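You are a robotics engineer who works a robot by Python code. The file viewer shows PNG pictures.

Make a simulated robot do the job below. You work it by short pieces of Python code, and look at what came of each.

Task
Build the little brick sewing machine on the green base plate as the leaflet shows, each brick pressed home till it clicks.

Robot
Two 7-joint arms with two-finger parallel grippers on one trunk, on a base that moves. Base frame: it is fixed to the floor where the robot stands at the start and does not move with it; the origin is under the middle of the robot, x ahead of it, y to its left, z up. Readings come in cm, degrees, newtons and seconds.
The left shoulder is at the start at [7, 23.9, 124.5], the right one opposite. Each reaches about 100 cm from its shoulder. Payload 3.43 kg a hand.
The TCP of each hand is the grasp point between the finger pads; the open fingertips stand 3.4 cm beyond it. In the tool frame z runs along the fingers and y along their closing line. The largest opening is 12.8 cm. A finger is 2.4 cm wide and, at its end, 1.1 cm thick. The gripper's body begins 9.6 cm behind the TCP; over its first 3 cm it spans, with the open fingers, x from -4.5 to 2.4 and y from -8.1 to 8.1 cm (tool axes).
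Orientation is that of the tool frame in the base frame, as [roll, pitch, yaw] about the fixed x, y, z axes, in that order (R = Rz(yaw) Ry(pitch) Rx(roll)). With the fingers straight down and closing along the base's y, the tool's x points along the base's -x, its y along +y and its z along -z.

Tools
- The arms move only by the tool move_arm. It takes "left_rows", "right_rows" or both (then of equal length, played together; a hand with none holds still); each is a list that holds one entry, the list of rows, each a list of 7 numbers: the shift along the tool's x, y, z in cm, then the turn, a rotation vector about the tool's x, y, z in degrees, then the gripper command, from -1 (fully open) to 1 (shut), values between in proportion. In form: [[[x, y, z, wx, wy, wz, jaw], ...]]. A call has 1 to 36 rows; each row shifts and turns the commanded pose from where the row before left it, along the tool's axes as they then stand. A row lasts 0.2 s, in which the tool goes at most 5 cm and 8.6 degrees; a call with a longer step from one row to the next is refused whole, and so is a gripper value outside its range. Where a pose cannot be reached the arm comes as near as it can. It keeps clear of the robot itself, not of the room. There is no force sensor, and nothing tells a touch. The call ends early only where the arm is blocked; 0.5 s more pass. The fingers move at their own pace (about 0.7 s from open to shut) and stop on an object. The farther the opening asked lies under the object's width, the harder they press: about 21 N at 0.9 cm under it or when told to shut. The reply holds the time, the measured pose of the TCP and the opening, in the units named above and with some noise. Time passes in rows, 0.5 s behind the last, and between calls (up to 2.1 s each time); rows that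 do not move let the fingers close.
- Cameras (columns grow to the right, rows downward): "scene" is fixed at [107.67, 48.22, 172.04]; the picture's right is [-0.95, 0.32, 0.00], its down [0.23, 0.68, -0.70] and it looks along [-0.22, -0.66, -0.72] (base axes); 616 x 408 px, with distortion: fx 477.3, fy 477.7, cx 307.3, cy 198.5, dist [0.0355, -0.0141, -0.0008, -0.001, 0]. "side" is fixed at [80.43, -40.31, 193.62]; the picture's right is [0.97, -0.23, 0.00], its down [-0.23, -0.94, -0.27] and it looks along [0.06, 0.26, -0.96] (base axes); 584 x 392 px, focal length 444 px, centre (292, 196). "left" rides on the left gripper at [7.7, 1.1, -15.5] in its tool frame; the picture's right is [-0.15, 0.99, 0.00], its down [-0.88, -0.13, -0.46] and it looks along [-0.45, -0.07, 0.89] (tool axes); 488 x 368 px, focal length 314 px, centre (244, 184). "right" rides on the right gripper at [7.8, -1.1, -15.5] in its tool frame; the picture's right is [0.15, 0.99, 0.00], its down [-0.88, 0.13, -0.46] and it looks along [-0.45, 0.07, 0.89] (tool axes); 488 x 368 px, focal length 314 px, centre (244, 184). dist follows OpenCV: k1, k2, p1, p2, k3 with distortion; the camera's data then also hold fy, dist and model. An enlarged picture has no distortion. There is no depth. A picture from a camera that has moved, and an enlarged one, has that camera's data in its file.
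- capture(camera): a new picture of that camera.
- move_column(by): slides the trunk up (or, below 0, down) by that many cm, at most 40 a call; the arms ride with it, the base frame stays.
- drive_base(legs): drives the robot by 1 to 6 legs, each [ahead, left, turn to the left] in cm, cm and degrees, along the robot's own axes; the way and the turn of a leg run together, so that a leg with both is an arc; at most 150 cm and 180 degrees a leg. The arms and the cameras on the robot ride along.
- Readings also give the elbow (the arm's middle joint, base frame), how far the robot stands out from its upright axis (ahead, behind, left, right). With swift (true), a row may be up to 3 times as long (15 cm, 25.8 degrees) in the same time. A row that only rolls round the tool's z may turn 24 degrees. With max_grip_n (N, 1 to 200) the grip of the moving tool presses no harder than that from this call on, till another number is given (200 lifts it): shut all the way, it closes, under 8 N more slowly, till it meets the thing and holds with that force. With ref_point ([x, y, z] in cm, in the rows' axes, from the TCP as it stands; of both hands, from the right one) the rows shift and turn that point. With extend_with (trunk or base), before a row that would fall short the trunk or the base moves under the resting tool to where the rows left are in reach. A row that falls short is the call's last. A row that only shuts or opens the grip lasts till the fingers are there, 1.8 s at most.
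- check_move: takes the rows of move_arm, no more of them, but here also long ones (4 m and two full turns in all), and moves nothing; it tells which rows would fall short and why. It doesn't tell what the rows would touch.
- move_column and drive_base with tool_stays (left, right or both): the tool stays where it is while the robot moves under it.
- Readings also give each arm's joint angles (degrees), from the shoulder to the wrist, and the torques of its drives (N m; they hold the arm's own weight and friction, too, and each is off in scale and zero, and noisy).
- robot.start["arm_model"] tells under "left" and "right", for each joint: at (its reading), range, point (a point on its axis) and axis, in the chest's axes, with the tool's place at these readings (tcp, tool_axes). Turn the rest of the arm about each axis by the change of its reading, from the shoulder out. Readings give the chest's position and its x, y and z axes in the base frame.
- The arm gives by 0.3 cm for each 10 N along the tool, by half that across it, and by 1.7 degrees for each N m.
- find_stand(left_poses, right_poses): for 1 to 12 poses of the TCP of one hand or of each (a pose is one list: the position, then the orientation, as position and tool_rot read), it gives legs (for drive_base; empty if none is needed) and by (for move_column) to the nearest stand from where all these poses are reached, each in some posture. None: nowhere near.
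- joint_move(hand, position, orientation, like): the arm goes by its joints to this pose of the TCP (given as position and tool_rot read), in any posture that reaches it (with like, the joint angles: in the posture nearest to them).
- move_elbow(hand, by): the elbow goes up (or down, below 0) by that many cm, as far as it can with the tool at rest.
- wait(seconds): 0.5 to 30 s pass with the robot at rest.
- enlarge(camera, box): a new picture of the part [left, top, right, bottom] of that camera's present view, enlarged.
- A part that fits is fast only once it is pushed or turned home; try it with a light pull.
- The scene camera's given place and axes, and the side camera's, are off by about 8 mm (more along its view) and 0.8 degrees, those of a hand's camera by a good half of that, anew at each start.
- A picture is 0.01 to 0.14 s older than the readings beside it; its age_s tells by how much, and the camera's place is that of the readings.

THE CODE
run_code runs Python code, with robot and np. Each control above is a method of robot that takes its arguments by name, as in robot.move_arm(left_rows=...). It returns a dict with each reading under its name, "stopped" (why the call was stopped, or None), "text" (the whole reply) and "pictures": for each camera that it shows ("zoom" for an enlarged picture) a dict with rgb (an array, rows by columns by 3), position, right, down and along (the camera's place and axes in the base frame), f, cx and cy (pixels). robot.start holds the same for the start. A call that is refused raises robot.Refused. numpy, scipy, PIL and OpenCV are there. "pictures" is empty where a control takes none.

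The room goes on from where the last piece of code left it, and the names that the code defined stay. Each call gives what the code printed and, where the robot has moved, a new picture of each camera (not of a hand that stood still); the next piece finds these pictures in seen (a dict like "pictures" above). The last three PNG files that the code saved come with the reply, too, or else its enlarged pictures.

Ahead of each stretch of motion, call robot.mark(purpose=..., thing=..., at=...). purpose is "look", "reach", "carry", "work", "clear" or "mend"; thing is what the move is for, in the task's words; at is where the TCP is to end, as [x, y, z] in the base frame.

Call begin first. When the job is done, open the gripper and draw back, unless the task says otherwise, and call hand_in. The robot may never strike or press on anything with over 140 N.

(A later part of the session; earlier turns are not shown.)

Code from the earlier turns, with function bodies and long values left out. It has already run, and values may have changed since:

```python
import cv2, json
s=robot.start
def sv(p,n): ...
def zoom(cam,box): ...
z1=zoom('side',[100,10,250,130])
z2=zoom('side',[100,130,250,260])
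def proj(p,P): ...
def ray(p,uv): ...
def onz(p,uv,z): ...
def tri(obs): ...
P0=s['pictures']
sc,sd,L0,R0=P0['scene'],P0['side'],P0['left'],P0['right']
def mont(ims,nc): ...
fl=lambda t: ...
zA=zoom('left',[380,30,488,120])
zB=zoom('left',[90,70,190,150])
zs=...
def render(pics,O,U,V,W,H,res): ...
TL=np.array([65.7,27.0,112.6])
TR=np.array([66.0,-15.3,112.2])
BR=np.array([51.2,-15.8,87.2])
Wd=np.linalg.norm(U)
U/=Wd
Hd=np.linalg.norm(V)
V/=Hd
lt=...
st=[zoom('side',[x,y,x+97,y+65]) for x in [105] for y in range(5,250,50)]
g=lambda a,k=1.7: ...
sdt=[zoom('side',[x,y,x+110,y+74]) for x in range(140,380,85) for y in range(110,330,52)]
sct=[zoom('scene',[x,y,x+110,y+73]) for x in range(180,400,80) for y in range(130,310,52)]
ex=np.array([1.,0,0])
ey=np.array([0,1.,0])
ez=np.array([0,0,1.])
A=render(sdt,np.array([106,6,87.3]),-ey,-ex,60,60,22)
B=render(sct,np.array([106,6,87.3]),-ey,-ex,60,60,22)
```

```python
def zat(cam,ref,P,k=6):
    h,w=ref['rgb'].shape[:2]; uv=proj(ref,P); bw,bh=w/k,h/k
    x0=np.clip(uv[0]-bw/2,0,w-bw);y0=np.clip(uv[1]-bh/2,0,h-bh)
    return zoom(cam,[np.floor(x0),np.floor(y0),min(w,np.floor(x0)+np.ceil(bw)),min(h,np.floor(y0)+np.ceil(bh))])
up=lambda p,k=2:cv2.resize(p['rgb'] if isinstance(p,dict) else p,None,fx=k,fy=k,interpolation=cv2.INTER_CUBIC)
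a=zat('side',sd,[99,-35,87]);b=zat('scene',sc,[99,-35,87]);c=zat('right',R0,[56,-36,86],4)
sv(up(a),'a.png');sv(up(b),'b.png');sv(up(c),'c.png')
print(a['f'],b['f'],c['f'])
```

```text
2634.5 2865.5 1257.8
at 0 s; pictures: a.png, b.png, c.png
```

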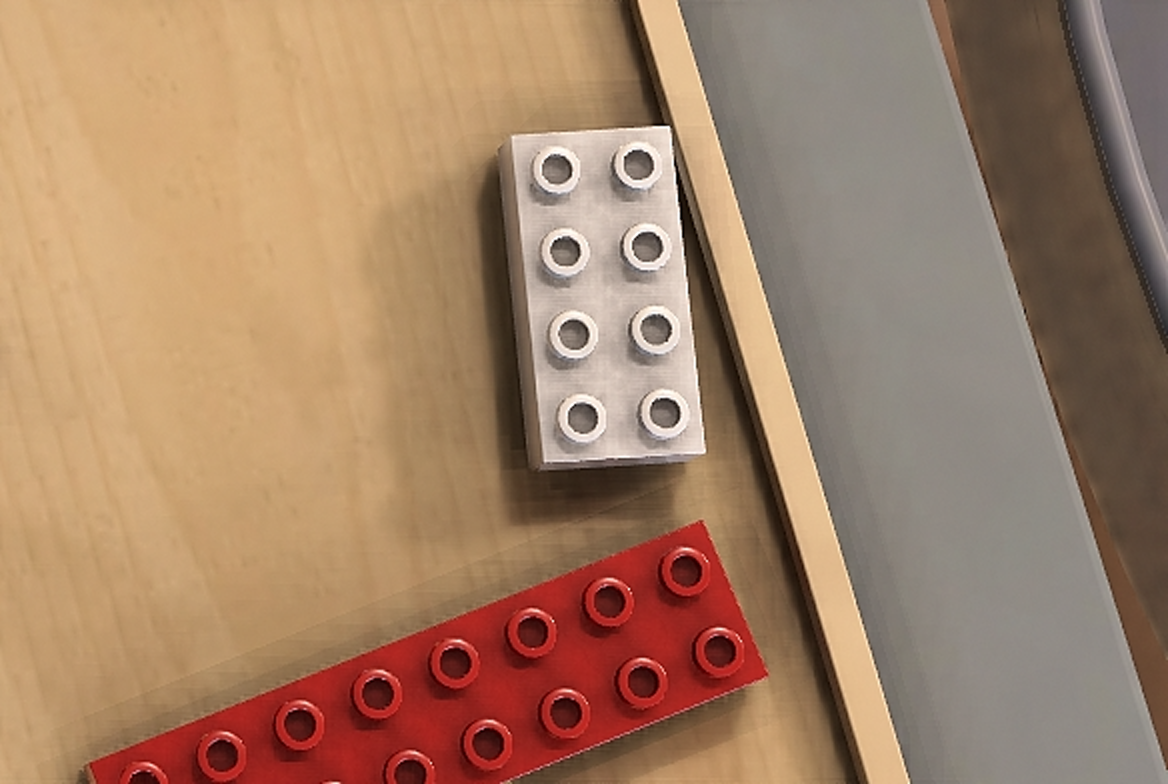

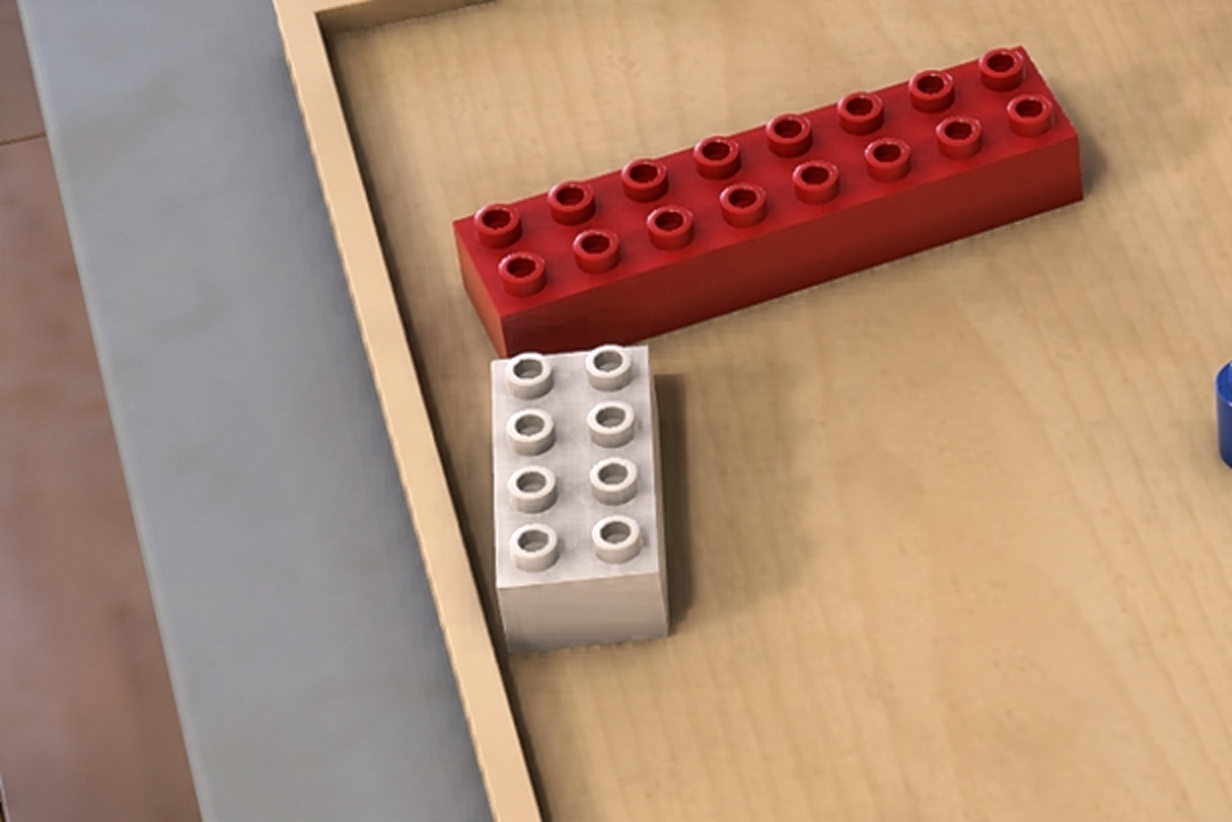

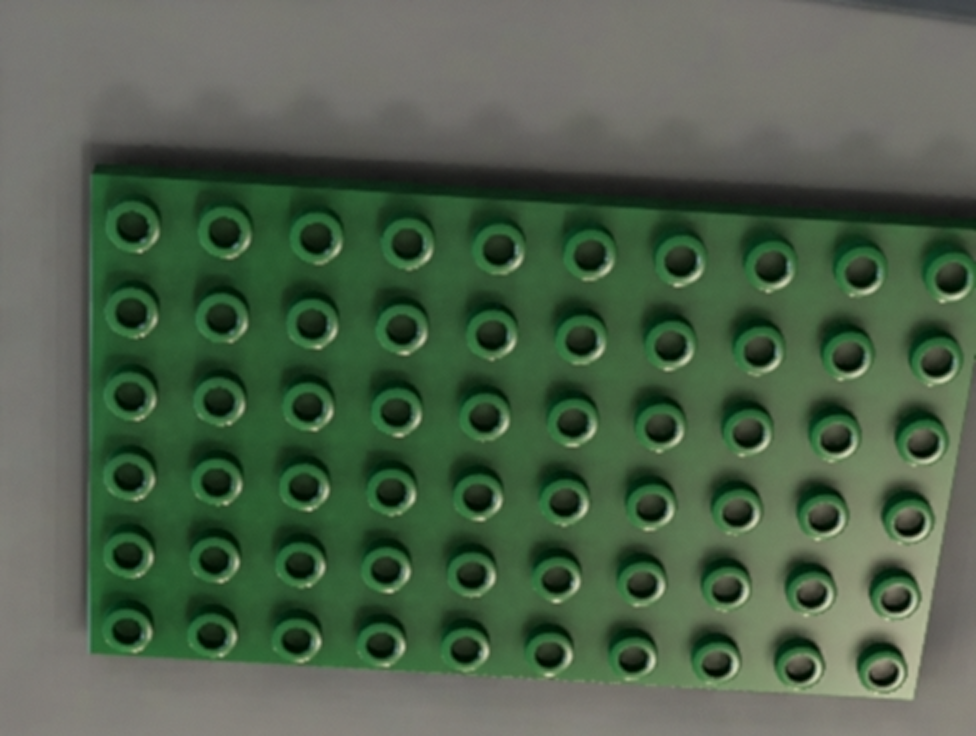

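```python
from scipy.spatial.transform import Rotation as Rot
from scipy.optimize import least_squares
from scipy import ndimage as ndi
PIT=1.6;BH=1.92;SH=0.45
def Rz(a): return Rot.from_euler('z',a,degrees=True).as_matrix()
def grid(nx,ny): return np.array([[(i-(nx-1)/2)*PIT,(j-(ny-1)/2)*PIT,0] for i in range(nx) for j in range(ny)])
# parts: local x = long axis (for slopes: local +x = the way the slope faces)
t=lambda c,r:np.array([106-r/22,6-c/22])
def mk(p,q,studs,h):
    p=t(*p);q=t(*q);d=q-p;a=np.degrees(np.arctan2(d[1],d[0]))
    d0=studs[-1]-studs[0];a-=np.degrees(np.arctan2(d0[1],d0[0])) if len(studs)>1 else a
    c=(p+q)/2-(Rz(a)@((studs[0]+studs[-1])/2))[:2]
    return dict(xy=c,yaw=a,studs=studs,h=h)
SL=np.array([[-.8,-.8,0],[-.8,.8,0]]);ONE=np.zeros((1,3))
parts=dict(
 plate=mk((769,1185),(1073,982),grid(10,6),0),
 wA=mk((147,274),(252,226),grid(4,2),BH), wB=mk((804,139),(917,121),grid(4,2),BH),
 r8=mk((1054,379),(984,132),grid(8,2),BH), r3=mk((309,582),(245,532),grid(3,2),BH),
 r2a=mk((559,600),(580,552),grid(2,2),BH), r2b=mk((1051,569),(1098,546),grid(2,2),BH),
 rs=mk((521,171),(497,143),SL,BH), bs=mk((523,295),(489,281),SL,BH),
 g1=mk((639,457),(639,457),ONE,BH), g2=mk((831,616),(831,616),ONE,BH), blue=mk((814,436),(814,436),ONE,BH), yel=mk((375,138),(375,138),ONE,.64))
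for k,v in parts.items(): print(k,v['xy'].round(2),round(v['yaw'],1))
def ring(p,P,sr=0.5,res=50,N=ez,ri=0.30,ro=0.47,dbg=False):
    # find the stud's top ring near P (plane normal N); returns 3D point in that plane, score
    u=np.cross(ey,N);u/=np.linalg.norm(u);v=np.cross(N,u)
    n=int((sr+0.62)*res);xs=np.arange(-n,n+1)/res
    G=P+xs[None,:,None]*u+xs[:,None,None]*v
    uv=proj(p,G).astype(np.float32);h,w=p['rgb'].shape[:2]
    c=proj(p,P+.5*np.array([u,-u,v,-v]))
    if c.min()<2 or c[:,0].max()>w-2 or c[:,1].max()>h-2: return None,0
    im=cv2.remap(p['rgb'],uv[...,0]-PO,uv[...,1]-PO,cv2.INTER_CUBIC,borderMode=cv2.BORDER_REPLICATE).astype(np.float32)
    im=np.log(im.sum(2)+40); im=ndi.gaussian_filter(im,0.9)
    gy,gx=np.gradient(im); mag=np.hypot(gx,gy); m0=np.percentile(mag,75)+1e-4
    gx/= (mag+m0);gy/=(mag+m0)
    m=int(.6*res);ys=np.arange(-m,m+1)/res;X,Y=np.meshgrid(ys,ys);r=np.hypot(X,Y)+1e-9
    wi=np.exp(-((r-ri)/.025)**2/2);wo=np.exp(-((r-ro)/.025)**2/2)
    W=(wi/wi.sum()-0.6*wo/wo.sum())
    S=cv2.matchTemplate(gx.astype(np.float32),(W*X/r).astype(np.float32),cv2.TM_CCORR)+cv2.matchTemplate(gy.astype(np.float32),(W*Y/r).astype(np.float32),cv2.TM_CCORR)
    i,j=np.unravel_index(S.argmax(),S.shape)
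    if i in(0,S.shape[0]-1) or j in (0,S.shape[1]-1): return None,0
    di=.5*(S[i-1,j]-S[i+1,j])/(S[i-1,j]-2*S[i,j]+S[i+1,j]);dj=.5*(S[i,j-1]-S[i,j+1])/(S[i,j-1]-2*S[i,j]+S[i,j+1])
    Q=P+((j+dj+m-n)*u+(i+di+m-n)*v)/res
    return Q,float(S[i,j])
PO=0.5
def studs(o,z): return o['studs']@Rz(o['yaw']).T+np.array([*o['xy'],z])
def best(pics,P):
    b=None;bm=-1e9
    for p in pics:
        uv=proj(p,P);h,w=p['rgb'].shape[:2];m=min(uv[0],w-uv[0],uv[1],h-uv[1])
        if m>bm:b,bm=p,m
    return b
def camray(p,Q):
    d=Q-p['position'];z=d@p['along'];return np.array([d@p['right']/z,d@p['down']/z])
obs=[]
for k,o in parts.items():
    for i,P in enumerate(studs(o,87.3)):
        p=best(sdt,P);Q,sc_=ring(p,P,.35)
        if Q is not None: obs.append(('side',k,i,camray(p,Q),sc_))
# scene start guesses from its own top view
so=dict(plate=mk((729,1160),(1028,959),grid(10,6),0),
 wA=mk((171,267),(275,220),grid(4,2),BH), wB=mk((821,136),(933,120),grid(4,2),BH),
 r8=mk((1063,377),(997,131),grid(8,2),BH), r3=mk((329,577),(266,527),grid(3,2),BH),
 r2a=mk((576,595),(597,549),grid(2,2),BH), r2b=mk((1059,565),(1106,542),grid(2,2),BH),
 rs=mk((542,166),(519,138),SL,BH), bs=mk((543,290),(510,276),SL,BH),
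 g1=mk((656,453),(656,453),ONE,BH), g2=mk((843,612),(843,612),ONE,BH), blue=mk((831,433),(831,433),ONE,BH), yel=mk((370,124),(370,124),ONE,.64))
for k,o in so.items():
    for i,P in enumerate(studs(o,87.3)):
        p=best(sct,P);Q,sc_=ring(p,P,.35)
        if Q is not None: obs.append(('scene',k,i,camray(p,Q),sc_))
rt=[zoom('right',[x,y,x+82,y+62]) for x in (190,245) for y in (115,150)]
ltp=[zoom('left',[0,y,82,y+62]) for y in (100,135)]
A=render(rt,np.array([66,-24,86.]),-ey,-ex,24,18,30);B=render(ltp,np.array([66,-24,86.]),-ey,-ex,24,18,30)
sv(mont([A,B],2),'a.png')
for c in('side','scene'): print(c,len([o for o in obs if o[0]==c]),np.percentile([o[4] for o in obs if o[0]==c],[0,10,50,90]))
```

```text
plate [ 56.75 -35.86] -85.3
wA [94.64 -3.07] -83.9
wB [100.09 -33.11] -99.4
r8 [ 94.39 -40.32] 7.7
r3 [80.68 -6.59] 25.4
r2a [ 79.82 -19.89] -68.6
r2b [ 80.66 -42.84] -108.9
rs [ 99.38 -17.74] -49.4
bs [ 93.65 -17.3 ] -22.4
g1 [ 85.23 -23.05] 0.0
g2 [ 78.   -31.77] 0.0
blue [ 86.18 -31.  ] 0.0
yel [ 99.73 -11.05] 0.0
side 114 [0.26524496 0.95274987 1.01454419 1.0809375 ]
scene 114 [0.71823901 0.90150558 1.06467319 1.10825121]
at 0 s; pictures: a.png
```

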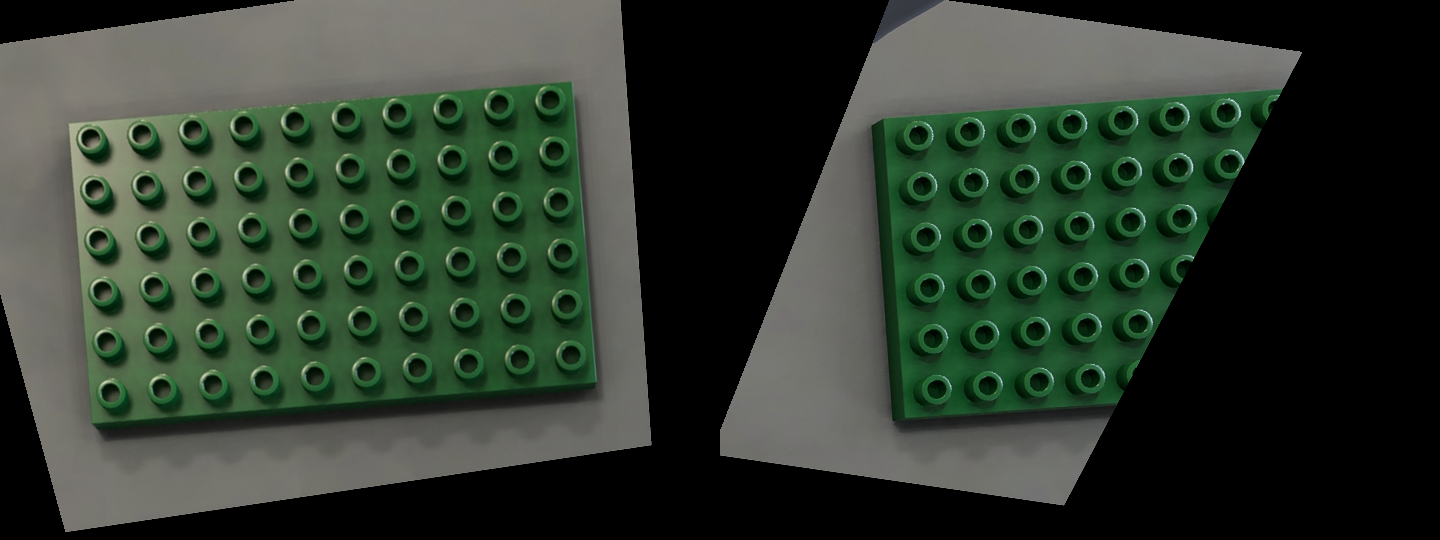

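```python
t=lambda c,r:np.array([66-r/30,-24-c/30])
def affine_guess(pairs):
    Aa=np.array([[i,j,1] for (i,j),_ in pairs],float);Bb=np.array([t(*q) for _,q in pairs]);return np.linalg.lstsq(Aa,Bb,rcond=None)[0]
Mr=affine_guess([((0,0),(111,394)),((9,5),(550,100)),((0,5),(92,140)),((9,0),(571,356))])
Ml=affine_guess([((0,0),(216,389)),((6,5),(506,113)),((0,5),(198,135)),((3,0),(370,379))])
for cam,M,tl in(('right',Mr,rt),('left',Ml,ltp)):
    for i in range(10):
        for j in range(6):
            P=np.array([*(np.array([i,j,1])@M),86.]);p=best(tl,P);Q,q=ring(p,P,.3,ri=.32,ro=.5)
            if Q is not None and q>.5: obs.append((cam,'plate',i*6+j,camray(p,Q),q))
names=list(parts)
def camR(p): return np.array([p['right'],p['down'],p['along']]).T
def orth(M):
    u,_,v=np.linalg.svd(M);return u@v
cams=['side','scene','right','left']
def unpack(x):
    C={c:(P0[c]['position']+x[6*i:6*i+3],orth(camR(P0[c]))@Rot.from_rotvec(np.radians(x[6*i+3:6*i+6])).as_matrix()) for i,c in enumerate(cams)}
    O={k:x[24+3*i:27+3*i] for i,k in enumerate(names)}
    return C,O,x[-4:]
def res0(x,raw=False):
    C,O,(zp,zt,sca,hy)=unpack(x);out=[]
    W={k:(parts[k]['studs']*sca)@Rz(O[k][2]).T+np.array([O[k][0],O[k][1],zp if k=='plate' else zt+(hy if k=='yel' else BH)+SH]) for k in names}
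    for c,k,i,uv,q in obs:
        d=(W[k][i]-C[c][0])@C[c][1];out.append((d[:2]/d[2]-uv)*d[2])
    out=np.array(out)
    if raw: return out
    pr=[x[0:3]/.8,x[3:6]/.6,x[6:9]/.8,x[9:12]/.6,x[12:15]/.35,x[15:18]/.35,x[18:21]/.35,x[21:24]/.35,[(sca-1)/SCP],[(O[k][2])/100 for k in('g1','g2','blue','yel')]]
    return np.concatenate([out.ravel()/.02]+pr)
obs=[o for o in obs if o[4]>.5]
x0=np.concatenate([np.zeros(24)]+[[*parts[k]['xy'],parts[k]['yaw']] for k in names]+[[88.5,87.5,1,.64]])
for SCP in(.05,.0001):
    f=least_squares(res0,x0,loss='soft_l1',f_scale=2);x=f.x
    print(SCP,x[:24].reshape(4,6).round(2),x[-4:].round(3))
    r=res0(x,True)
    for c in cams: print(c,sum(o[0]==c for o in obs),np.sqrt((r[[o[0]==c for o in obs]]**2).mean()).round(4))
C0,O0,_=unpack(x)
for k in names: print(k,O0[k].round(2))
```

```text
0.05 [[-0.17 -0.26  0.13  0.31  0.15  0.31]
 [-0.61 -0.23 -0.11  0.92 -0.14  0.01]
 [ 0.26 -0.19 -0.3  -0.42 -0.08  0.35]
 [-0.11  0.3   0.29  0.02  0.54 -0.02]] [88.759 88.463  0.999  0.643]
side 111 0.0018
scene 114 0.0023
right 56 0.0021
left 33 0.0018
0.0001 [[-0.15 -0.27  0.16  0.31  0.15  0.31]
 [-0.58 -0.19 -0.09  0.92 -0.14  0.01]
 [ 0.26 -0.2  -0.31 -0.42 -0.08  0.35]
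 [-0.11  0.3   0.29  0.02  0.55 -0.02]] [88.728 88.433  1.     0.643]
side 111 0.0018
scene 114 0.0023
right 56 0.0021
left 33 0.0017
plate [ 57.11 -35.53 -85.71]
wA [ 94.53  -4.   -84.58]
wB [  99.61  -33.21 -100.42]
r8 [ 94.04 -40.16   7.03]
r3 [80.93 -7.36 25.29]
r2a [ 80.02 -20.27 -68.63]
r2b [  80.73  -42.54 -109.12]
rs [ 99.09 -18.32 -50.31]
bs [ 93.52 -17.83 -21.8 ]
g1 [ 85.24 -23.35  -0.  ]
g2 [ 78.19 -31.79  -0.  ]
blue [ 86.14 -31.15  -0.  ]
yel [ 99.68 -11.44  -0.  ]
at 0 s; pictures: none, as the robot has not moved
```

```python
def fix(p,cam,C=None):
    C=C or C0; q=dict(p); q['position']=C[cam][0]; q['right'],q['down'],q['along']=C[cam][1].T; return q
SD=fix(sd,'side');SC=fix(sc,'scene')
def view(pics,ctr,W,H,res,U=-ey,V=-ex):
    return render(pics,np.array(ctr,float)-U*W/2-V*H/2,U,V,W,H,res)
sdf=[fix(p,'side') for p in sdt];scf=[fix(p,'scene') for p in sct]
ims=[]
for z in(89.2,89.6,90.0):
    a_=view(sdf,[100,-50,z],8,8,50);b_=view(scf,[100,-50,z],8,8,50)
    ims.append(np.dstack([a_.mean(2),b_.mean(2),b_.mean(2)]).astype(np.uint8))
for z in(89.2,89.6,90.0):
    a_=view(sdf,[100,1,z],8,8,50);b_=view(scf,[100,1,z],8,8,50)
    ims.append(np.dstack([a_.mean(2),b_.mean(2),b_.mean(2)]).astype(np.uint8))
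sv(mont(ims,3),'a.png')
sv(view(sdf,[99,-35,89.6],20,12,60),'b.png')
print('leaflet',tri([(fix(z1,'side'),(215,27)),(SC,(548,327))]),tri([(fix(z2,'side'),(328,226)),(SC,(404,144))]))
for uv in [(112,73),(163,390)]: print(onz(SD,uv,87.64))
e1=zoom('side',[0,170,160,360]);e2=zoom('right',[250,0,488,110]);e3=zoom('scene',[470,60,616,230]);e4=zoom('side',[30,90,130,200])
sv(mont([e1,e2,e3,e4],2),'c.png')
```

```text
leaflet (array([ 66.27102059,  26.30758617, 114.38827688]), [0.17109774454318874, 0.17109774454319182]) (array([ 66.39165894, -15.49905017, 114.12209085]), [0.06899952790512216, 0.06899952790514173])
[48.72603352 33.99926367 87.64      ]
[ 49.25346675 -47.6709761   87.64      ]
at 0 s; pictures: a.png, b.png, c.png
```

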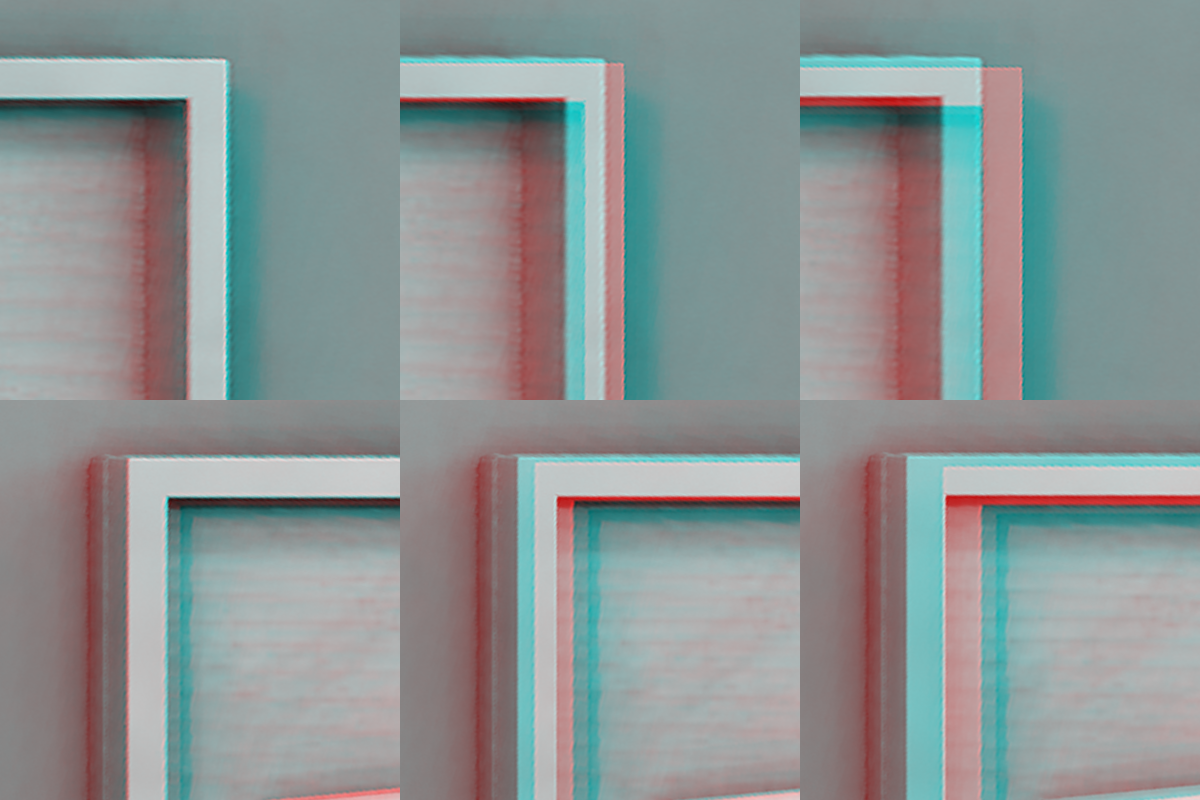

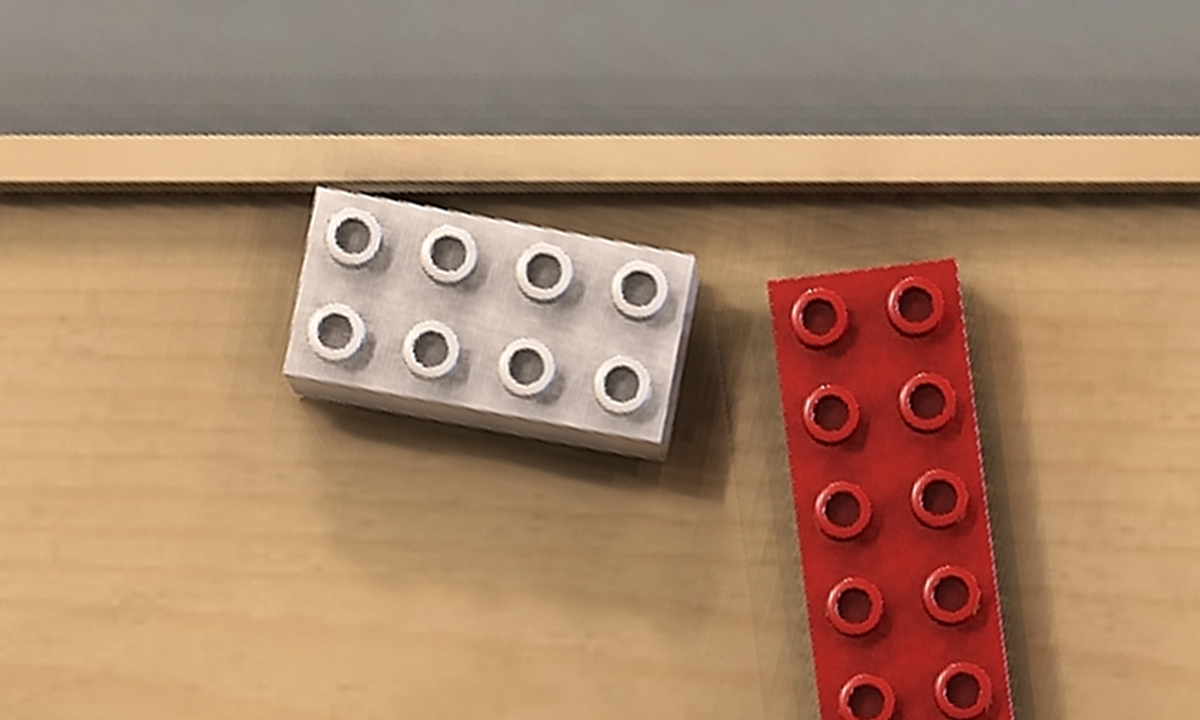

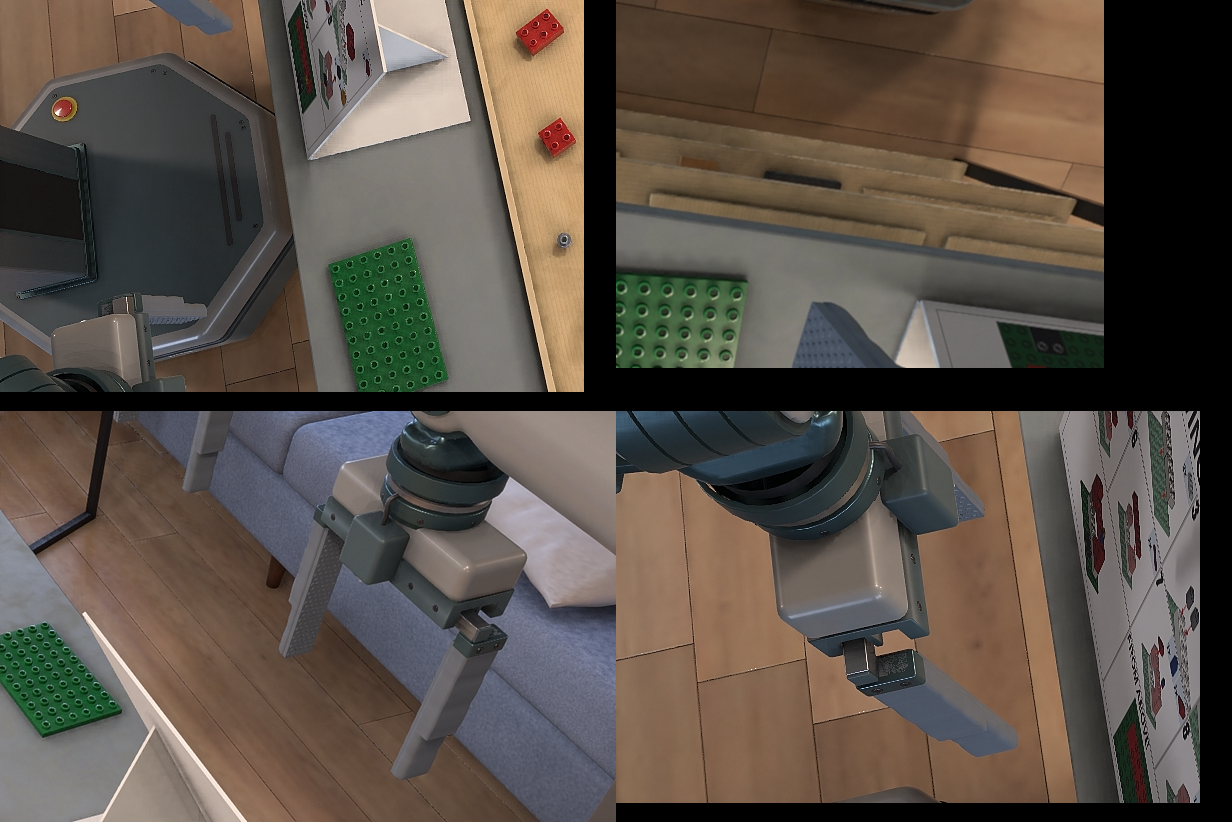

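```python
AM=s['arm_model']['right']
def fk(q,AM=AM):
    R=np.eye(3);p=np.zeros(3);pts=[];axs=[]
    for i in range(7):
        a=np.array(AM['axis'][i]);a=a/np.linalg.norm(a);c=np.array(AM['point'][i])
        pts.append(R@c+p);axs.append(R@a)
        Ri=Rot.from_rotvec(a*np.radians(q[i]-AM['at'][i])).as_matrix()
        p=R@(c-Ri@c)+p;R=R@Ri
    return R@np.array(AM['tcp'])+p,R@orth(np.array(AM['tool_axes']).T),np.array(pts),np.array(axs)
q0=np.array(AM['at'])
for e in (2,5,10,20,30,40,60,100,130,144):
    q=q0.copy();q[3]=e;_,_,pts,_=fk(q);print(e,np.linalg.norm(pts[5]-pts[1]).round(1),end='; ')
print()
RF=fix(R0,'right')
print('leg foot',onz(RF,(165,38),0),'base',onz(RF,(400,5),5),onz(RF,(420,0),5))
e1f=fix(e1,'side')
for z in (15,25):
  print(z,[onz(e1f,uv,z)[:2].round(1) for uv in[(175,53),(262,115),(281,232),(215,340),(150,360),(52,82)]])
def Rt(yaw): # tool down; yaw 0 = start orientation (closing along y, camera toward robot)
    return Rz(yaw)@np.diag([-1.,1,-1])
def eul(R): return Rot.from_matrix(R).as_euler('xyz',degrees=True)
poses=[[94.5,-4,92.7,*eul(Rt(95))],[99.6,-33.2,92.7,*eul(Rt(80))],[99.7,-11.4,92,*eul(Rt(90))],[99.1,-18.3,92.7,*eul(Rt(-50))],[94,-40.2,92.7,*eul(Rt(7))],[58.5,-35.5,92.4,*eul(Rt(94))],[54,-38.5,92.4,*eul(Rt(4))],[58.5,-35.5,104,*eul(Rt(94))]]
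print(robot.find_stand(right_poses=[[float(v) for v in p] for p in poses])['text'])
```

```text
2 76.6; 5 76.7; 10 76.8; 20 76.5; 30 75.6; 40 74.2; 60 69.7; 100 54.6; 130 39.1; 144 31.1; 
leg foot [ 48.59559552 -68.19372359   0.        ] base [26.18879834 13.48488948  5.        ] [23.76880868 19.78864451  5.        ]
15 [array([ 8.4, 29.8]), array([23.8, 12.8]), array([ 24.1, -10.9]), array([  9.3, -27.7]), array([ -2.9, -28.3]), array([-16.3,  29.7])]
25 [array([12.5, 25.9]), array([26.9,  9.8]), array([ 27.2, -12.6]), array([ 13.2, -28.4]), array([  1.8, -29. ]), array([-10.9,  25.8])]
legs: [[15.0, -7.5, 0.0], [0.0, 0.0, 60.0]]
by: -20.0
at 0 s; pictures: scene, side
```

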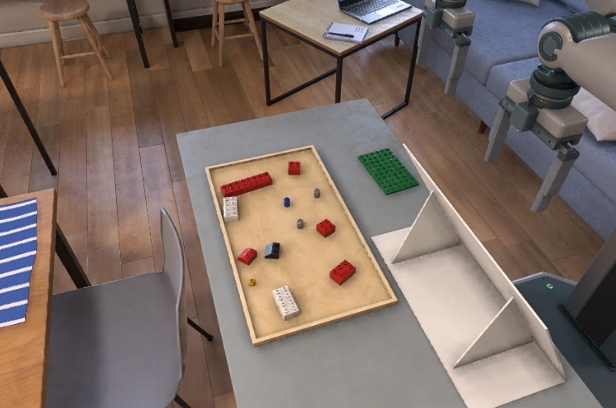

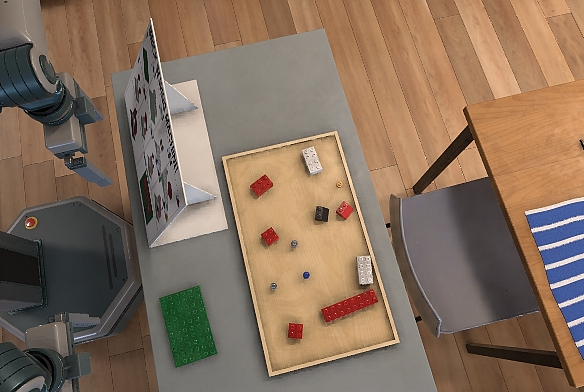

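```python
RG=np.array(AM['range'],float);mid=RG.mean(1);half=(RG[:,1]-RG[:,0])/2
def ik(p,R,q,it=40,k=.3):
    q=q.copy()
    for _ in range(it):
        pp,RR,pts,axs=fk(q);e=np.r_[p-pp,20*Rot.from_matrix(R@RR.T).as_rotvec()]
        J=np.vstack([np.cross(axs,pp-pts).T,20*axs.T]);Ji=J.T@np.linalg.inv(J@J.T+.5*np.eye(6))
        g=-((q-mid)/half)**3/half*100*k
        dq=Ji@e+(np.eye(7)-np.linalg.pinv(J)@J)@np.radians(g)*4
        m=np.abs(dq).max(); dq*=min(1,.2/m)
        q=np.clip(q+np.degrees(dq),RG[:,0],RG[:,1])
    pp,RR,pts,_=fk(q);return q,np.linalg.norm(np.r_[p-pp,20*Rot.from_matrix(R@RR.T).as_rotvec()]),pts
tests=[('plateL',[58.3,-31.5,92.4],94),('wA',[94.5,-4,92.7],95),('wB',[99.6,-33.2,92.7],80),('r3',[81,-7.4,92.7],25),('r8',[94,-40,92.7],7),('rs',[99,-18.3,92.7],-50),('top',[58.3,-30,104],94),('g',[59,-31,94.4],139),('bs',[93.5,-17.8,92.7],158),('blk',[54,-38.5,92.4],4),('yel',[99.7,-11.4,92],94)]
def evalstand(bx,by,th,up):
    q=q0.copy();Rb=Rz(th);ch=np.array([bx,by,124.47+up])+Rb@[.47,0,0]
    print('stand',bx,by,th,up,'shoulder',(ch+Rb@[6.55,-23.8,0]).round(0))
    for n,p,y in tests:
        q,e,pts=ik(Rb.T@(np.array(p)-ch),Rb.T@Rt(y),q,60)
        print('  ',n,round(e,2),q.round(0),'elbow',(ch+Rb@pts[3]).round(0))
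evalstand(15,8,30,8);evalstand(14,6,40,10);evalstand(15,0,35,16)
```

```text
stand 15 8 30 8 shoulder [ 33.  -9. 132.]
   plateL 0.0 [ 11. 113. -76. 133.  55. -30. -20.] elbow [ 52. -45. 146.]
   wA 0.0 [ 48.  52. -46.  78.  65. -93. -50.] elbow [ 69. -26. 116.]
   wB 0.0 [ 47.  65. -43.  48.  73. -84. -74.] elbow [ 66. -34. 121.]
   r3 0.0 [ 36.  67. -47. 108.  70. -88.  39.] elbow [ 63. -36. 119.]
   r8 0.0 [ 33.  77. -43.  58.  85. -77.  -1.] elbow [ 61. -40. 124.]
   rs 0.0 [ 49.  60. -47.  64.  70. -87.  77.] elbow [ 68. -31. 119.]
   top 0.0 [ 29. 126. -74. 140.  82. -42. -41.] elbow [ 42. -46. 153.]
   g 0.0 [ 20. 114. -79. 134.  63. -35. -72.] elbow [ 49. -46. 147.]
   bs 0.0 [  41.   66.  -45.   79.   73.  -86. -122.] elbow [ 65. -35. 120.]
   blk 0.0 [ 23. 117. -96. 129.  56. -22.  59.] elbow [ 47. -47. 148.]
   yel 0.0 [ 51.  53. -45.  63.  65. -90. -63.] elbow [ 69. -26. 117.]
stand 14 6 40 10 shoulder [ 35.  -8. 134.]
   plateL 0.0 [ 20. 114. -97. 131.  38. -23.  -3.] elbow [ 57. -42. 148.]
   wA 0.0 [ 36.  63. -40.  81.  69. -87. -47.] elbow [ 70. -27. 119.]
   wB 0.0 [ 25.  76. -35.  50.  86. -76. -72.] elbow [ 67. -34. 125.]
   r3 0.0 [ 18.  79. -38. 110.  73. -75.  42.] elbow [ 66. -36. 126.]
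   r8 0.0 [  9.  90. -46.  59. 110. -60.  -3.] elbow [ 64. -39. 132.]
   rs 0.0 [ 34.  72. -41.  67.  78. -79.  79.] elbow [ 69. -31. 123.]
   top 0.0 [ 15. 132. -86. 140.  67. -20. -27.] elbow [ 51. -38. 160.]
   g 0.0 [ 13. 117. -90. 133.  39. -21. -46.] elbow [ 57. -41. 150.]
   bs 0.0 [ -60.  109.   13.   82.  112.  -45. -123.] elbow [ 71. -29. 139.]
   blk 0.0 [-29. 114. -82. 127. 122.  26.   5.] elbow [ 66. -34. 147.]
   yel 7.17 [-66. 126.  10.  67. 141. -41. -74.] elbow [ 76. -18. 142.]
stand 15 0 35 16 shoulder [ 34. -15. 140.]
   plateL 0.0 [ -5.  99. -65. 132.  33. -37.   8.] elbow [ 60. -49. 145.]
   wA 0.0 [ 44.  48. -47.  72.  61. -86. -46.] elbow [ 70. -27. 120.]
   wB 0.0 [ 35.  64. -41.  52.  75. -76. -65.] elbow [ 67. -38. 125.]
   r3 0.0 [ 29.  60. -46. 103.  62. -84.  43.] elbow [ 66. -37. 121.]
   r8 0.0 [ 19.  76. -39.  63.  86. -67.   9.] elbow [ 63. -45. 130.]
   rs 0.0 [ 41.  57. -44.  62.  67. -81.  82.] elbow [ 69. -33. 123.]
   top 0.42 [  9. 114. -69. 144.  49. -38.  -2.] elbow [ 57. -49. 155.]
   g 0.0 [ -2. 102. -66. 134.  37. -37. -40.] elbow [ 60. -49. 146.]
   bs 0.0 [  32.   62.  -41.   78.   68.  -80. -116.] elbow [ 67. -38. 123.]
   blk 0.0 [ 10. 103. -93. 130.  16. -28. 106.] elbow [ 58. -51. 147.]
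   yel 0.0 [ 46.  50. -48.  59.  64. -82. -59.] elbow [ 71. -28. 122.]
at 0 s; pictures: none, as the robot has not moved
```

```python
for i in range(4):
    r=robot.capture(camera='right');p=r['pictures']['right'];print({k:v for k,v in r.items() if k not in('pictures','text')},p['position'],p['along'])
print(r['text'])
print(robot.check_move(right_rows=[[[0,0,0,0,0,0,-1]]])['text'])
fz=[zoom('right',[80,100,162,162]),zoom('right',[320,130,402,192])]
fz+= [zat('scene',sc,[46,-38.8,113]),zat('side',sd,[46,-35,113])]
sv(mont(fz,2),'a.png')
```

```text
{'stopped': None, 'taken': ''} [ 38.38 -39.85 130.89] [ 0.4499  0.069  -0.8904]
{'stopped': None, 'taken': ''} [ 38.38 -39.85 130.89] [ 0.4499  0.069  -0.8904]
{'stopped': None, 'taken': ''} [ 38.38 -39.85 130.89] [ 0.4499  0.069  -0.8904]
{'stopped': None, 'taken': ''} [ 38.38 -39.85 130.89] [ 0.4499  0.069  -0.8904]
taken
every row is in reach
at 0 s; pictures: scene, side, a.png
```

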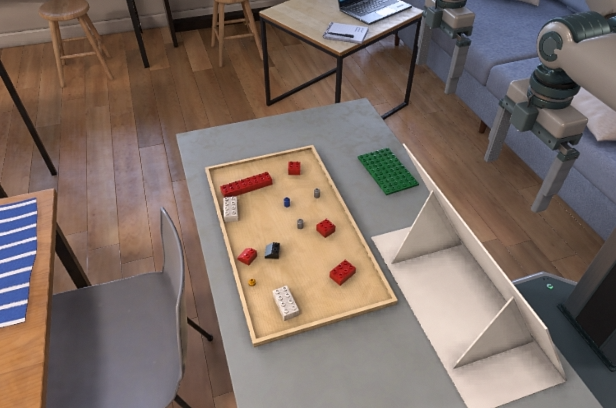

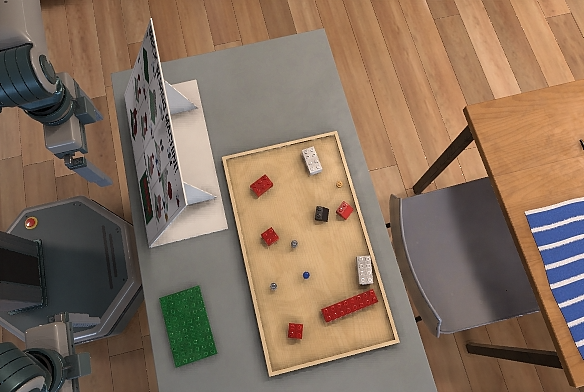

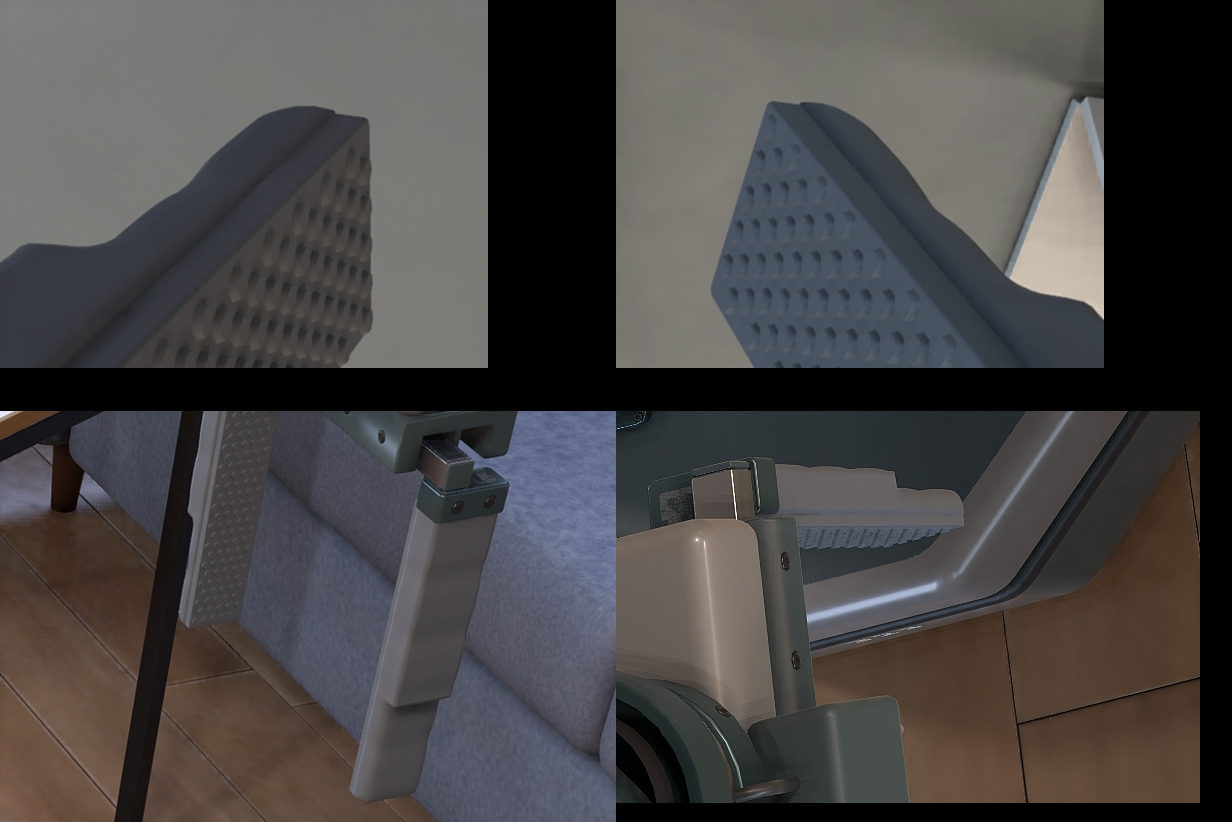

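```python
def Rrd(e): return Rot.from_euler('xyz',e,degrees=True).as_matrix()
Rs=Rrd(s['right_tool_rot']);ps=np.array(s['right_position'])
print('nominal mount from start',Rs.T@(R0['position']-ps),(Rs.T@camR(R0)).T.round(4))
Mp0=np.array([7.8,-1.1,-15.5]);MR0=orth(Rs.T@camR(R0))
tipobs=[(camray(fz[0],fz[0]['position']+ray(fz[0],(369,118))),[1,-1]),(camray(fz[0],fz[0]['position']+ray(fz[0],(372,330))),[-1,-1]),
        (camray(fz[1],fz[1]['position']+ray(fz[1],(153.5,100.5))),[1,1]),(camray(fz[1],fz[1]['position']+ray(fz[1],(95,291))),[-1,1])]
dx=x[12:18]
for nm,(mp,mR) in dict(nom=(Mp0,MR0),fit=(Mp0+Rs.T@dx[:3],MR0@Rot.from_rotvec(np.radians(dx[3:])).as_matrix())).items():
    for uv,sg in tipobs:
        d=mR@np.r_[uv,1];print(nm,sg,(mp+d*(3.4-mp[2])/d[2]).round(2))
# scene view of fingertips
q=fix(fz[2],'scene')
for uv in[(180,213),(240,209),(352,383),(380,388),(412,380)]: print((onz(q,uv,111.75)-ps).round(2))
```

```text
nominal mount from start [  7.82933266  -0.99886582 -15.76812662] [[ 1.456e-01  9.894e-01 -3.000e-04]
 [-8.803e-01  1.295e-01 -4.564e-01]
 [-4.516e-01  6.670e-02  8.897e-01]]
nom [1, -1] [ 1.66 -6.49  3.4 ]
nom [-1, -1] [-0.71 -6.46  3.4 ]
nom [1, 1] [1.78 6.34 3.4 ]
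nom [-1, 1] [-0.53  6.36  3.4 ]
fit [1, -1] [ 1.4 -6.6  3.4]
fit [-1, -1] [-0.94 -6.59  3.4 ]
fit [1, 1] [1.42 6.06 3.4 ]
fit [-1, 1] [-0.86  6.06  3.4 ]
[ 1.48 -6.8  -3.36]
[-1.03 -6.31 -3.36]
[ 1.26  6.78 -3.36]
[ 0.43  7.43 -3.36]
[-1.02  7.33 -3.36]
at 0 s; pictures: none, as the robot has not moved
```

```python
robot.mark(purpose='reach',thing='first white 2x4 brick',at=[73.4,-0.9,125.1])
r1=robot.move_column(by=10);print(r1['text'])
r=robot.drive_base(legs=[[15.0,2.4,33]]);print(r['text'])
last=r
```

```text
time: 1.9
left_position: [52.3, 0.08, 126.42]
left_tool_rot: [179.9, 0.0, -179.9]
left_finger_gap: 12.81
left_joint angles: [107.8, 17.1, -87.8, 103.1, -71.9, 93.3, -93.1]
left_joint torques: [26.29, 2.72, 8.42, -3.47, 0.37, 0.09, 0.02]
left_elbow: [46.8, 33.56, 147.2]
right_position: [46.19, -38.77, 124.99]
right_tool_rot: [179.9, -0.2, -179.8]
right_finger_gap: 12.78
right_joint angles: [-19.4, 129.0, 19.8, 121.4, 120.5, -68.6, 39.0]
right_joint torques: [14.23, 14.69, 7.27, -3.63, 0.16, -0.12, -0.06]
right_elbow: [19.17, -56.67, 159.78]
trunk travel left (down, up): [-82.5, 11.5]
robot x, y, heading: [-0.02, -0.27, 0.1]
stands out: [57.8, 29.9, 39.1, 65.6]
chest position: [0.55, -0.17, 134.39]
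chest axes: [[1.0, 0.0, -0.004], [0.0, 1.0, 0.0015], [0.004, -0.0015, 1.0]]
time: 4.7
left_position: [57.11, 34.97, 126.65]
left_tool_rot: [179.9, 0.0, -146.8]
left_finger_gap: 12.81
left_joint angles: [107.8, 17.1, -87.8, 103.1, -71.8, 93.3, -93.1]
left_joint torques: [25.04, 2.79, 9.04, -3.57, 0.12, -0.05, -0.08]
left_elbow: [34.37, 60.15, 147.69]
right_position: [73.15, -0.84, 125.21]
right_tool_rot: [179.8, -0.1, -146.9]
right_finger_gap: 12.78
right_joint angles: [-19.3, 128.9, 19.7, 121.5, 120.5, -68.6, 39.0]
right_joint torques: [13.69, 15.89, 7.47, -3.45, 0.24, 0.12, -0.04]
right_elbow: [60.03, -30.75, 159.27]
trunk travel left (down, up): [-82.5, 11.5]
robot x, y, heading: [13.27, 6.27, 33.3]
stands out: [57.7, 29.9, 39.1, 65.7]
chest position: [13.81, 6.41, 134.38]
chest axes: [[0.8371, 0.5471, -0.0032], [-0.547, 0.8371, 0.0017], [0.0036, 0.0003, 1.0]]
at 5 s; pictures: scene, right, left, side
```

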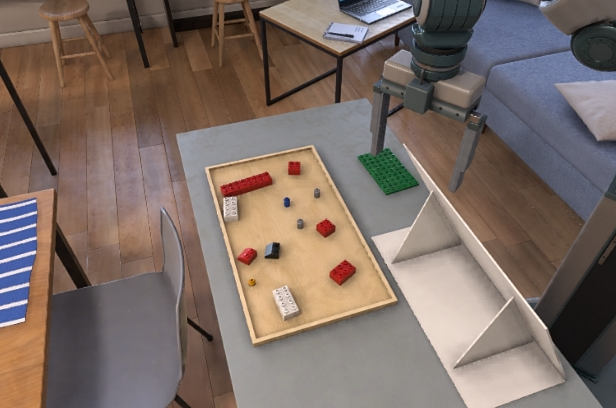

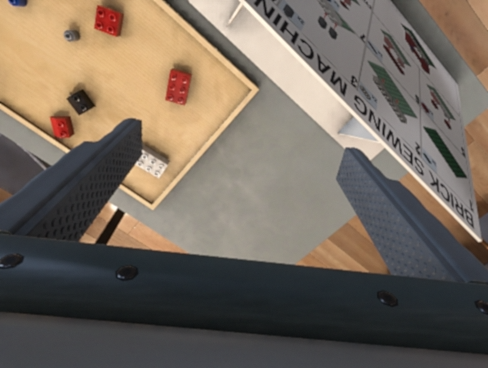

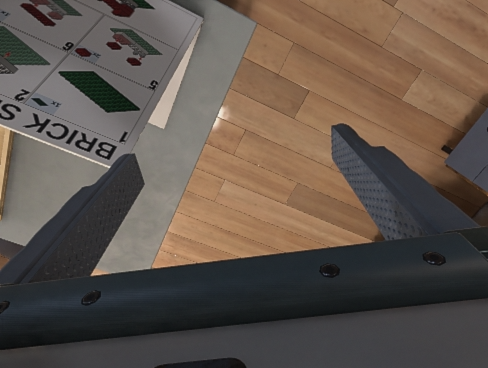

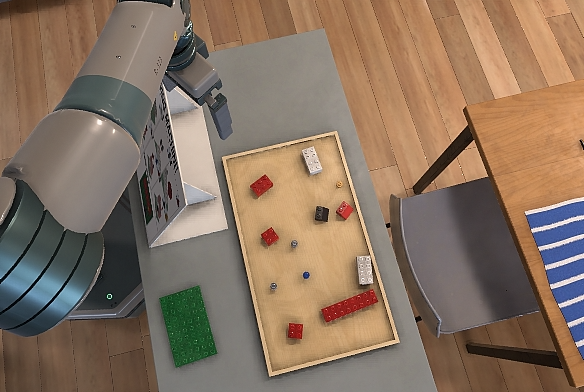

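```python
ZP,ZT=x[-4],x[-3]   # plate stud tops, tray floor
# world model: name -> (R, origin at centre of stud tops)
Wm={k:(Rz(O0[k][2]),np.array([O0[k][0],O0[k][1],ZP if k=='plate' else ZT+parts[k]['h']+SH])) for k in names}
def wst(k,pose=None):
    R,o=pose or Wm[k];return parts[k]['studs']@R.T+o
def setcam(p,pose):
    q=dict(p);q['position']=pose[0];q['right'],q['down'],q['along']=pose[1].T;return q
def zooms_for(cam,full,pts,minbox=82,pad=14):
    # enlarged pictures that cover the given points (full = camera dict with the best known pose)
    h,w=full['rgb'].shape[:2];mb=max(minbox,w/6+1)
    d=(pts-full['position'])@full['along'];uv=proj(full,pts)
    ok=(d>3)&(uv[:,0]>4)&(uv[:,0]<w-4)&(uv[:,1]>4)&(uv[:,1]<(h-4 if cam in('side','scene') else 240+uv[:,0]*.11))
    pd=.75*full['f']/np.maximum(d,3)+4
    todo=list(np.where(ok)[0]);out=[]
    while todo:
        i=min(todo,key=lambda j:uv[j,0]+uv[j,1]);bw=max(mb,pd[i]*2*3.2);bh=bw*h/w
        near=[j for j in todo if abs(uv[j,0]-uv[i,0])<bw-2*pd[i] and abs(uv[j,1]-uv[i,1])<bh-2*pd[i]]
        bestc=None
        for ox in(-1,0,1):
            for oy in(-1,0,1):
                c=uv[i]+[ox*(bw/2-pd[i]),oy*(bh/2-pd[i])]
                n=[j for j in near if abs(uv[j,0]-c[0])<=bw/2-pd[i]+.01 and abs(uv[j,1]-c[1])<=bh/2-pd[i]+.01]
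                if bestc is None or len(n)>len(bestc):bestc=n
        c=(uv[bestc].max(0)+uv[bestc].min(0))/2
        x0=int(np.clip(c[0]-bw/2,0,w-bw));y0=int(np.clip(c[1]-bh/2,0,h-bh))
        out.append(zoom(cam,[x0,y0,min(w,x0+int(bw)),min(h,y0+int(bh))]));todo=[j for j in todo if j not in bestc]
    return out
def detect(zs,pose,pts,sr,N=ez,thr=.55):
    Z=[setcam(z,pose) for z in zs];out=[]
    for i,P in enumerate(pts):
        if not Z or (P-pose[0])@pose[1][:,2]<3: continue
        p=best(Z,P);Q,q=ring(p,P,sr,N=N)
        if Q is not None and q>thr: out.append((i,camray(p,Q),q))
    return out
def fitcam(pose,pts,det,sp=1.,sa=1.):
    I=[d[0] for d in det];UV=np.array([d[1] for d in det])
    def f(v,raw=False):
        R=pose[1]@Rot.from_rotvec(np.radians(v[3:])).as_matrix();d=(pts[I]-pose[0]-v[:3])@R
        e=(d[:,:2]/d[:,2:]-UV)*d[:,2:]
        return e if raw else np.r_[e.ravel()/.005,v[:3]/sp,v[3:]/sa]
    v=least_squares(f,np.zeros(6),loss='soft_l1',f_scale=3).x
    r_=least_squares(f,v,loss='cauchy',f_scale=2);v=r_.x;e=np.linalg.norm(f(v,True),axis=1)
    sdv=np.sqrt(np.diag(np.linalg.inv(r_.jac.T@r_.jac)))
    return (pose[0]+v[:3],pose[1]@Rot.from_rotvec(np.radians(v[3:])).as_matrix()),e,sdv
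CORR=[Rs.T@dx[:3]@MR0,dx[3:].copy(),np.zeros(3)]   # shift in camera axes, turn, world offset
def guess(p):
    R=orth(camR(p));return (p['position']+R@CORR[0]+CORR[2],R@Rot.from_rotvec(np.radians(CORR[1])).as_matrix())
VIEWS=[]
def locate(keys,rd=None,sr=.7,log=True,pose=None):
    full=robot.capture(camera='right')['pictures']['right'];pose=g0=pose or guess(full)
    pts=np.vstack([k if isinstance(k,np.ndarray) else wst(k) for k in keys])
    zs=zooms_for('right',setcam(full,pose),pts)
    for s_ in(sr,.2,.1):
        det=detect(zs,pose,pts,s_);pose,e,sdv=fitcam(pose,pts,det)
    print('locate: %d studs, %d good, median %.4f, sd'%(len(det),(e<.02).sum(),np.median(e)),sdv.round(3),'moved',(pose[0]-g0[0]).round(2))
    v=dict(full=full,pose=pose,zs=zs,rd=rd,sd=sdv)
    if log: VIEWS.append(v)
    return v
VIEWS.append(dict(full=R0,pose=C0['right'],rd=s,sd=np.ones(6)*.02))
TRAY=[k for k in names if k!='plate']
v=locate(TRAY,last,sr=.75)
for v in VIEWS:
    R=orth(camR(v['full']));print((v['pose'][0]-v['full']['position']).round(2),((v['pose'][0]-v['full']['position'])@R).round(2),np.degrees(Rot.from_matrix(R.T@v['pose'][1]).as_rotvec()).round(2))
    Rr=Rrd(v['rd']['right_tool_rot']);print('  mount by reading',(Rr.T@(v['full']['position']-v['rd']['right_position'])).round(2))
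```

```text
locate: 21 studs, 21 good, median 0.0016, sd [0.023 0.025 0.015 0.025 0.026 0.014] moved [-0.32 -0.09 -0.02]
[ 0.26 -0.2  -0.31] [-0.23  0.06  0.37] [-0.42 -0.08  0.35]
  mount by reading [  7.83  -1.   -15.77]
[ 0.   -0.12 -0.33] [-0.09 -0.21  0.26] [-0.48  0.25  0.3 ]
  mount by reading [  7.71  -1.1  -15.61]
at 5 s; pictures: 125_zoom.png, 126_zoom.png, 127_zoom.png
```

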